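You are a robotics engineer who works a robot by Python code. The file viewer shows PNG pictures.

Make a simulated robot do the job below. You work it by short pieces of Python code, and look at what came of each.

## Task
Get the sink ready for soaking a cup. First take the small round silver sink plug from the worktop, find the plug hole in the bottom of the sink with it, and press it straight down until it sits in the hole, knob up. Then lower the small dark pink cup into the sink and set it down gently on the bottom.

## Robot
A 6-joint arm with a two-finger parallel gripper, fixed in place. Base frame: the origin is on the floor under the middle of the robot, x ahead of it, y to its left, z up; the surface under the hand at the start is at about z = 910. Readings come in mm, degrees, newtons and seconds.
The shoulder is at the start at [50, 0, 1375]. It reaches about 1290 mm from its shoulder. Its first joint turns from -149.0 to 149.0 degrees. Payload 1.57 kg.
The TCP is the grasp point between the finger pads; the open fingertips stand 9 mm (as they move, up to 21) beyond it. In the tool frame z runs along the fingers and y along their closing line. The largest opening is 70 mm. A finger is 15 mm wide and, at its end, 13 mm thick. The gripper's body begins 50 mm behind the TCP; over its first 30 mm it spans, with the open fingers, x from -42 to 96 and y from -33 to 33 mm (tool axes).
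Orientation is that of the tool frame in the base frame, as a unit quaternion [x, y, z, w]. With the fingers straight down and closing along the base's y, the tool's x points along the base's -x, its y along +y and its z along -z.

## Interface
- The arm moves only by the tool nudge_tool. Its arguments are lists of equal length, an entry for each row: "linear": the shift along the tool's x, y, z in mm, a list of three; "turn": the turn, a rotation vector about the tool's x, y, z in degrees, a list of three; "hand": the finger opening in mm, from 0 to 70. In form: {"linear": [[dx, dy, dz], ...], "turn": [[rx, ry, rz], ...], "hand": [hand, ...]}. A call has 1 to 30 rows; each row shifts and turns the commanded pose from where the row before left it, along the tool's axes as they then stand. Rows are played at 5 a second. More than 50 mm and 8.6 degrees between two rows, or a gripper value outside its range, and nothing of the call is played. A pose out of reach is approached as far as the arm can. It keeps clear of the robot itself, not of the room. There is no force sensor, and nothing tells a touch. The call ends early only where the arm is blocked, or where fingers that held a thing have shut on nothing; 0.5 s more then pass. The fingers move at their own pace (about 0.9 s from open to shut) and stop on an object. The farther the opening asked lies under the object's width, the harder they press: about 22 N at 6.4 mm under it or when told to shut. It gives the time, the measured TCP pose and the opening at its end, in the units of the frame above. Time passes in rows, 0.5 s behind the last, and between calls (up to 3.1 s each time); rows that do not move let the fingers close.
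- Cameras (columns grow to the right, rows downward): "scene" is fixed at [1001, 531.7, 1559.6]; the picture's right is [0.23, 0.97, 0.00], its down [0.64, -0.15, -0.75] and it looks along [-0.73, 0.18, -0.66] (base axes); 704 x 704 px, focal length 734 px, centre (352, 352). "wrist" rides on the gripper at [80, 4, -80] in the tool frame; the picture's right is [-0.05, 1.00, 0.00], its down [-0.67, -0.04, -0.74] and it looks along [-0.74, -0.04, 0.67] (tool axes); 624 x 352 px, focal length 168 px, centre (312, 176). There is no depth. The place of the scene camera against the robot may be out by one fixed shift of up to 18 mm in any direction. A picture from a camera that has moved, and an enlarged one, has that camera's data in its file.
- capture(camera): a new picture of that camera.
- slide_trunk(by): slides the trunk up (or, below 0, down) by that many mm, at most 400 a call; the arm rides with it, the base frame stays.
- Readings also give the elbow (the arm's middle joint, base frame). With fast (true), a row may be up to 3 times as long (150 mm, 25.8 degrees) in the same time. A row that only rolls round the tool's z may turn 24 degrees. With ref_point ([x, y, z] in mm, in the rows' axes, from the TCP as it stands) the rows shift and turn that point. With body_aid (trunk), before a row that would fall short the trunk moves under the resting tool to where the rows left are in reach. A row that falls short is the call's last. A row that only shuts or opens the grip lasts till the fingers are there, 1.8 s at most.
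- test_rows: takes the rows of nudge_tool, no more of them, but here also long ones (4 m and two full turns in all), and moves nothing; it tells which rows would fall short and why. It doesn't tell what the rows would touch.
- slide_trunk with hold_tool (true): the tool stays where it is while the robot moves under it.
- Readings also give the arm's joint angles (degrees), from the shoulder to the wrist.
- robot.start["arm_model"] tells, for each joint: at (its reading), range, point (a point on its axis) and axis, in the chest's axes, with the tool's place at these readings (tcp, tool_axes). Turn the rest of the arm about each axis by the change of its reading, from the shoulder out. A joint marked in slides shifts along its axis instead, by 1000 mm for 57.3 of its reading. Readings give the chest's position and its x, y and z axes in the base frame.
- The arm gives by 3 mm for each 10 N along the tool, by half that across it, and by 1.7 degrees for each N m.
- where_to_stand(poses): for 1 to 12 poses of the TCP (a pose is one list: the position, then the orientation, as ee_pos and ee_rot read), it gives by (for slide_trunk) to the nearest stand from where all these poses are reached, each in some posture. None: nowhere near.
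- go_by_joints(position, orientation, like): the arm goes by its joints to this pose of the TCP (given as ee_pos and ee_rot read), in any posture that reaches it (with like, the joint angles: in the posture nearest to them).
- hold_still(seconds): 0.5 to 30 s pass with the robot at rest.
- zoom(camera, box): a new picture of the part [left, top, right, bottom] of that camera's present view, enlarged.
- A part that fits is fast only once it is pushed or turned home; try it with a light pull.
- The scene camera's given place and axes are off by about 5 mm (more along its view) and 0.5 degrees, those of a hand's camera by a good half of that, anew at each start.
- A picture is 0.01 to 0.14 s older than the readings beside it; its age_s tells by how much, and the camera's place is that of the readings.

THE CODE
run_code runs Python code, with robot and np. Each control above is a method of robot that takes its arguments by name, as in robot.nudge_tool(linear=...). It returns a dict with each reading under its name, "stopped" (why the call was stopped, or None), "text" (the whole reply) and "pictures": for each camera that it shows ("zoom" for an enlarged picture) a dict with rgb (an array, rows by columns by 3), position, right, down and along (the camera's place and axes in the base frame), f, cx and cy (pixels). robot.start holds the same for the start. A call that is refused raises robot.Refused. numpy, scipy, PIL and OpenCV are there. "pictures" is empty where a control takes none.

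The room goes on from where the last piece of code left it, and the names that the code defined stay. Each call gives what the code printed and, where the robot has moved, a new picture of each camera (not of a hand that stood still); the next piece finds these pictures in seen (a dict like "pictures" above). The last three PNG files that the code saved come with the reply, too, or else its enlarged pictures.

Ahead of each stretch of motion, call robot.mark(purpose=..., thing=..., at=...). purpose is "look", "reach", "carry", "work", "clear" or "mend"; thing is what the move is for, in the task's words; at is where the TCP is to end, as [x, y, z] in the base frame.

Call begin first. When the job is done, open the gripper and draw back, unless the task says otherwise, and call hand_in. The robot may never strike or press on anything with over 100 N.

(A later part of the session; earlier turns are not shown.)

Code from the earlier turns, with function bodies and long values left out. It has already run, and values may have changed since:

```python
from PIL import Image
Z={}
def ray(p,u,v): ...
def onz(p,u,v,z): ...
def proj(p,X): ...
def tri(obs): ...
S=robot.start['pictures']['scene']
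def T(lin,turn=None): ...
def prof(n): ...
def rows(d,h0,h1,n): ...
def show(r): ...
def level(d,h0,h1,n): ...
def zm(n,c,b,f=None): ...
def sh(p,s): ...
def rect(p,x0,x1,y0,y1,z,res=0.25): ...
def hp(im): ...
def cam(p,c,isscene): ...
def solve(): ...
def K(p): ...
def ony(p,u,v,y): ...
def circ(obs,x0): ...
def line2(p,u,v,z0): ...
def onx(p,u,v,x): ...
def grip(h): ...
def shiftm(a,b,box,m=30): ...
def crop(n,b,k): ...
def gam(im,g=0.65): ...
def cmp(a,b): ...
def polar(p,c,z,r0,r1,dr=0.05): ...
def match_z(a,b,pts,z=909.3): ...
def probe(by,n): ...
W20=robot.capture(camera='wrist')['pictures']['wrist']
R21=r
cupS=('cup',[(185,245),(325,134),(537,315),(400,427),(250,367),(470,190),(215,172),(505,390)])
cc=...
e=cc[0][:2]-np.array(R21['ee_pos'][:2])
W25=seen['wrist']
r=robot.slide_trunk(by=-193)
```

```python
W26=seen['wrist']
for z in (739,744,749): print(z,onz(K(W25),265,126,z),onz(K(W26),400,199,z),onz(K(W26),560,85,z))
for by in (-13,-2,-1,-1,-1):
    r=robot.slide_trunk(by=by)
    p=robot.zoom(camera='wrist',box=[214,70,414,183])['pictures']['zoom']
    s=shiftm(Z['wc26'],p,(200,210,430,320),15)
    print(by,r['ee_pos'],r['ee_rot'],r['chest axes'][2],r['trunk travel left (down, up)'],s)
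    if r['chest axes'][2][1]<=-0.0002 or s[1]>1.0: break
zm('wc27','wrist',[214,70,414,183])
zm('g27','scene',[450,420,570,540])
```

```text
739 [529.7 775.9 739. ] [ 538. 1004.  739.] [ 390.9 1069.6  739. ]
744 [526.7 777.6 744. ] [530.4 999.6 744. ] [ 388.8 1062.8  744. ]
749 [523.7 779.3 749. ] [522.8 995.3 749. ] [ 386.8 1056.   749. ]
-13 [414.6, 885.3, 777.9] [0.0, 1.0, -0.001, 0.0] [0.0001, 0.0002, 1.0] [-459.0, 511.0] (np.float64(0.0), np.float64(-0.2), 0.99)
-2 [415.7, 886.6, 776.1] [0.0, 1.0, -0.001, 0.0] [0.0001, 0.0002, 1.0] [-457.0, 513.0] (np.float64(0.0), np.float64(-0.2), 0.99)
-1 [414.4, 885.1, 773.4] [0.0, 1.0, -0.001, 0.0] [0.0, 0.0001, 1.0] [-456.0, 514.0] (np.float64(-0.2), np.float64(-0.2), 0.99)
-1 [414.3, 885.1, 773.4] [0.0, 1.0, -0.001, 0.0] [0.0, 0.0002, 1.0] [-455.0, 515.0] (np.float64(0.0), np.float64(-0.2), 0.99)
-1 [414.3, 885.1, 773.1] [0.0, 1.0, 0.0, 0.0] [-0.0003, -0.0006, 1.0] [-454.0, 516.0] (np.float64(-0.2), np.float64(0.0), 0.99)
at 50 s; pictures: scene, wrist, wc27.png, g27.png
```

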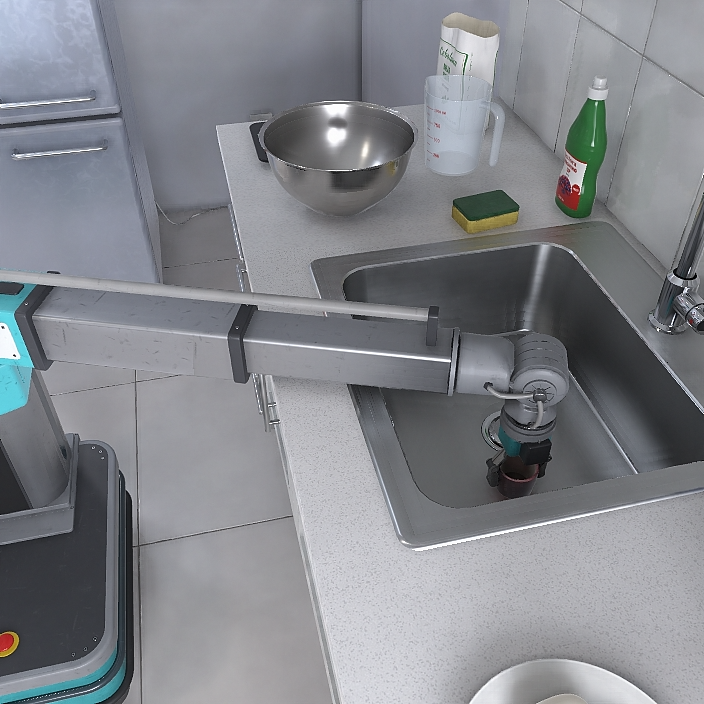

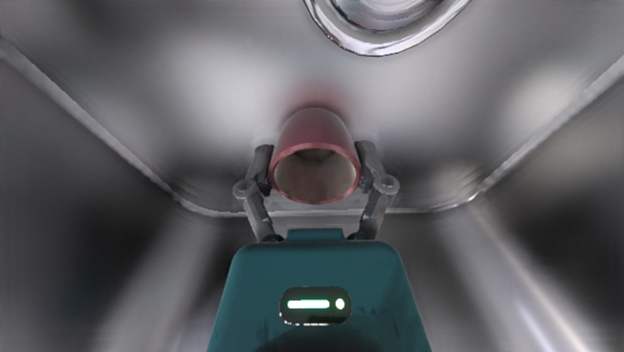

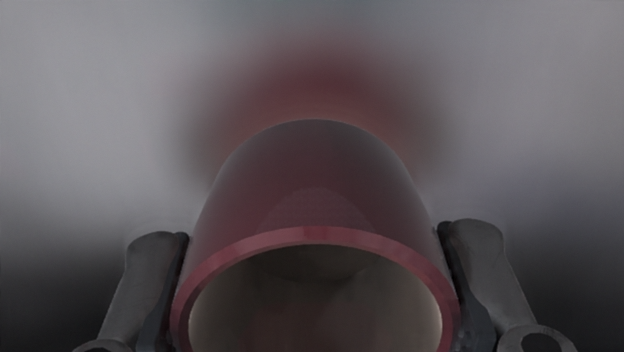

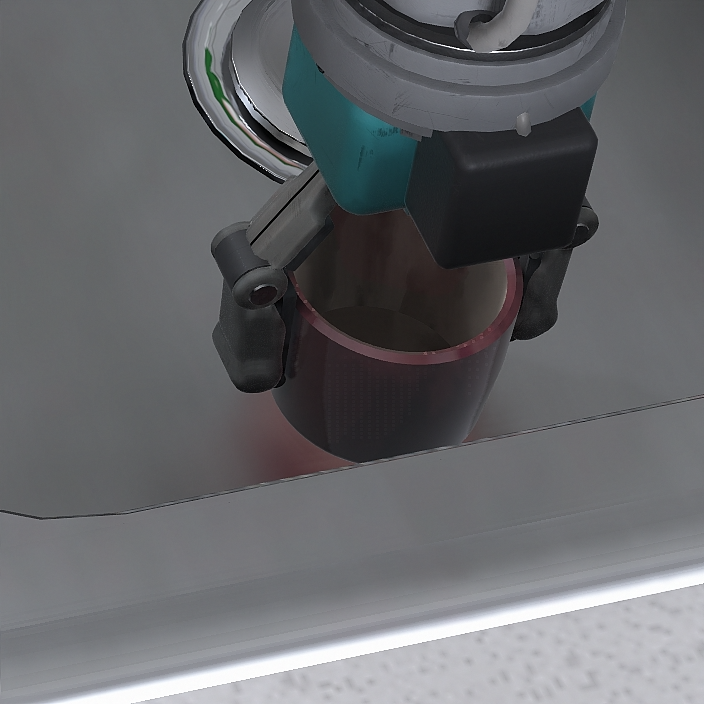

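```python
robot.mark(purpose='clear',thing='cup',at=[414,885,1020])
r=grip(70)
r=robot.slide_trunk(by=245);show(r)
zm('g28','scene',[453,360,573,480]);cmp('g20','g28')
zm('fin','scene',[435,385,595,545])
zm('wfin','wrist',[220,0,420,113])
d=np.abs(robot.capture(camera='scene')['pictures']['scene']['rgb'].astype(int)-S['rgb']).max(2)
Image.fromarray(np.clip(d*4,0,255).astype(np.uint8)).save('diff.png')
```

```text
time_s: 50.5
ee_pos: [414.2, 885.1, 773.6]
ee_rot: [0.0, 1.0, 0.0, 0.0]
finger_gap: 70.1
joint angles: [-67.6, 0.0, 14.0, 13.3, -0.1, -90.0, 67.6]
elbow: [374.0, 788.9, 957.4]
joints allow a turn about the tool's z of: [100.0, -240.0]
trunk travel left (down, up): [-454.0, 516.0]
chest position: [-1.6, -0.3, 959.4]
chest axes: [[1.0, 0.0, 0.0], [0.0, 1.0, -0.0001], [0.0, 0.0001, 1.0]]
time_s: 53.6
ee_pos: [414.6, 884.9, 1017.3]
ee_rot: [0.0, 1.0, 0.0, 0.0]
finger_gap: 70.1
joint angles: [-67.6, 0.0, 14.0, 13.3, -0.1, -90.0, 67.6]
elbow: [375.7, 794.6, 1206.1]
trunk travel left (down, up): [-699.0, 271.0]
chest position: [0.3, 1.3, 1203.5]
chest axes: [[1.0, 0.0, 0.0], [0.0, 1.0, -0.0001], [0.0, 0.0001, 1.0]]
body (np.float64(0.6), np.float64(0.0), 0.99)
screw (np.float64(0.0), np.float64(0.0), 1.0)
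knob (np.float64(0.0), np.float64(0.0), 0.96)
disc (np.float64(0.0), np.float64(0.0), 0.96)
at 54 s; pictures: scene, wrist, fin.png, wfin.png, diff.png
```

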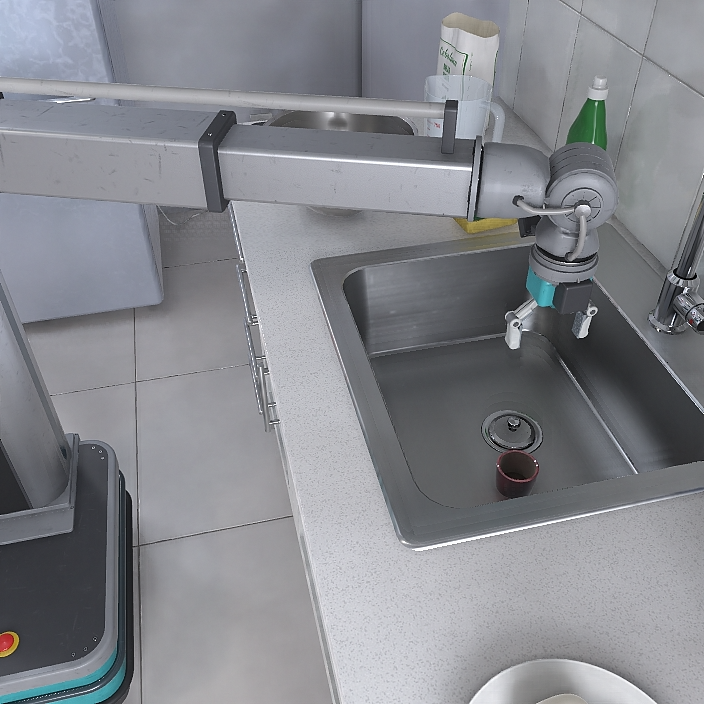

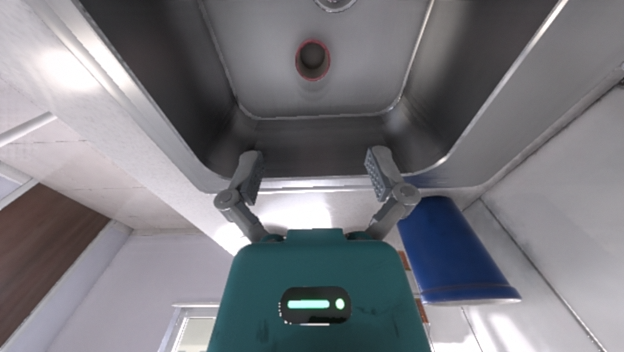

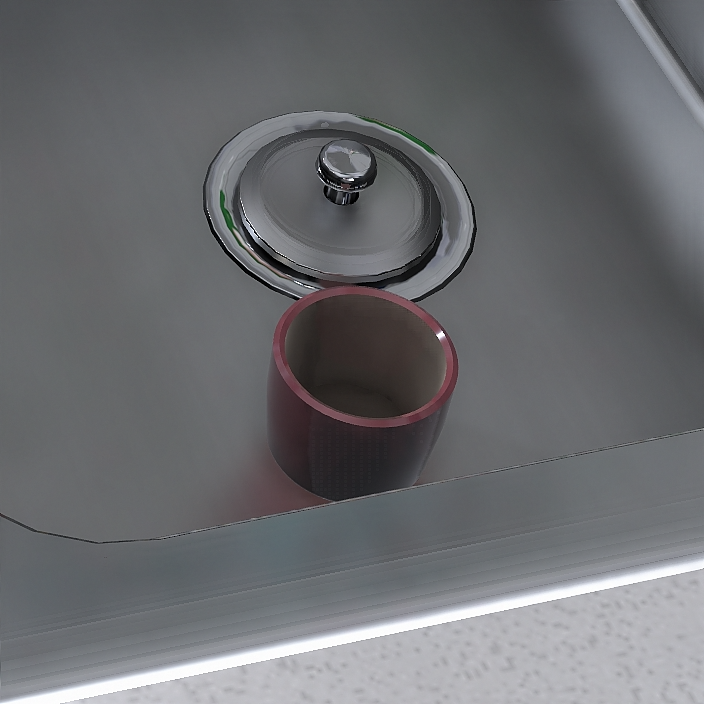

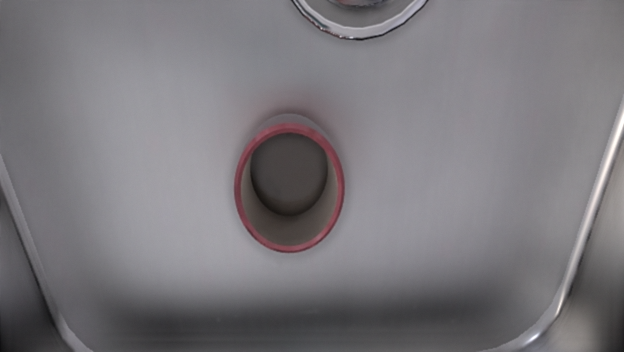

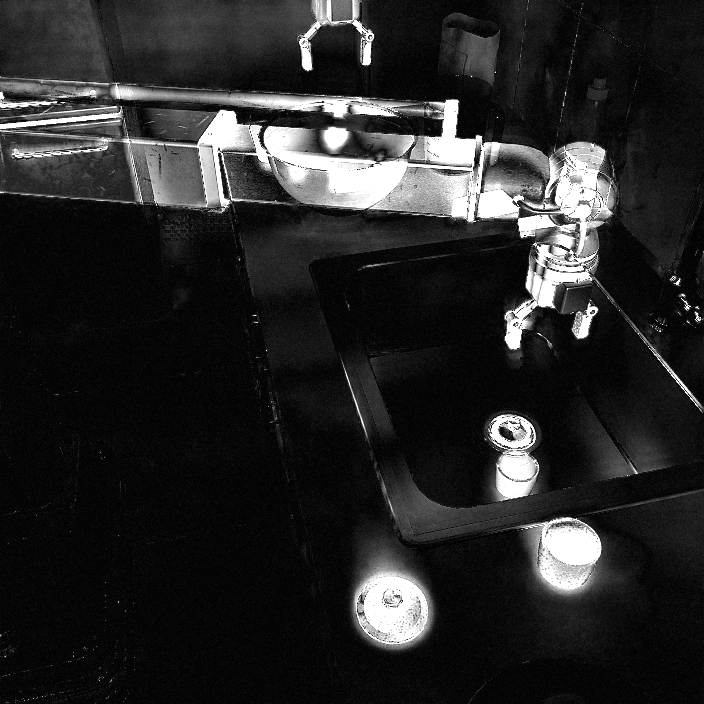

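Request:
hand_in()

```text
Handed in.
```

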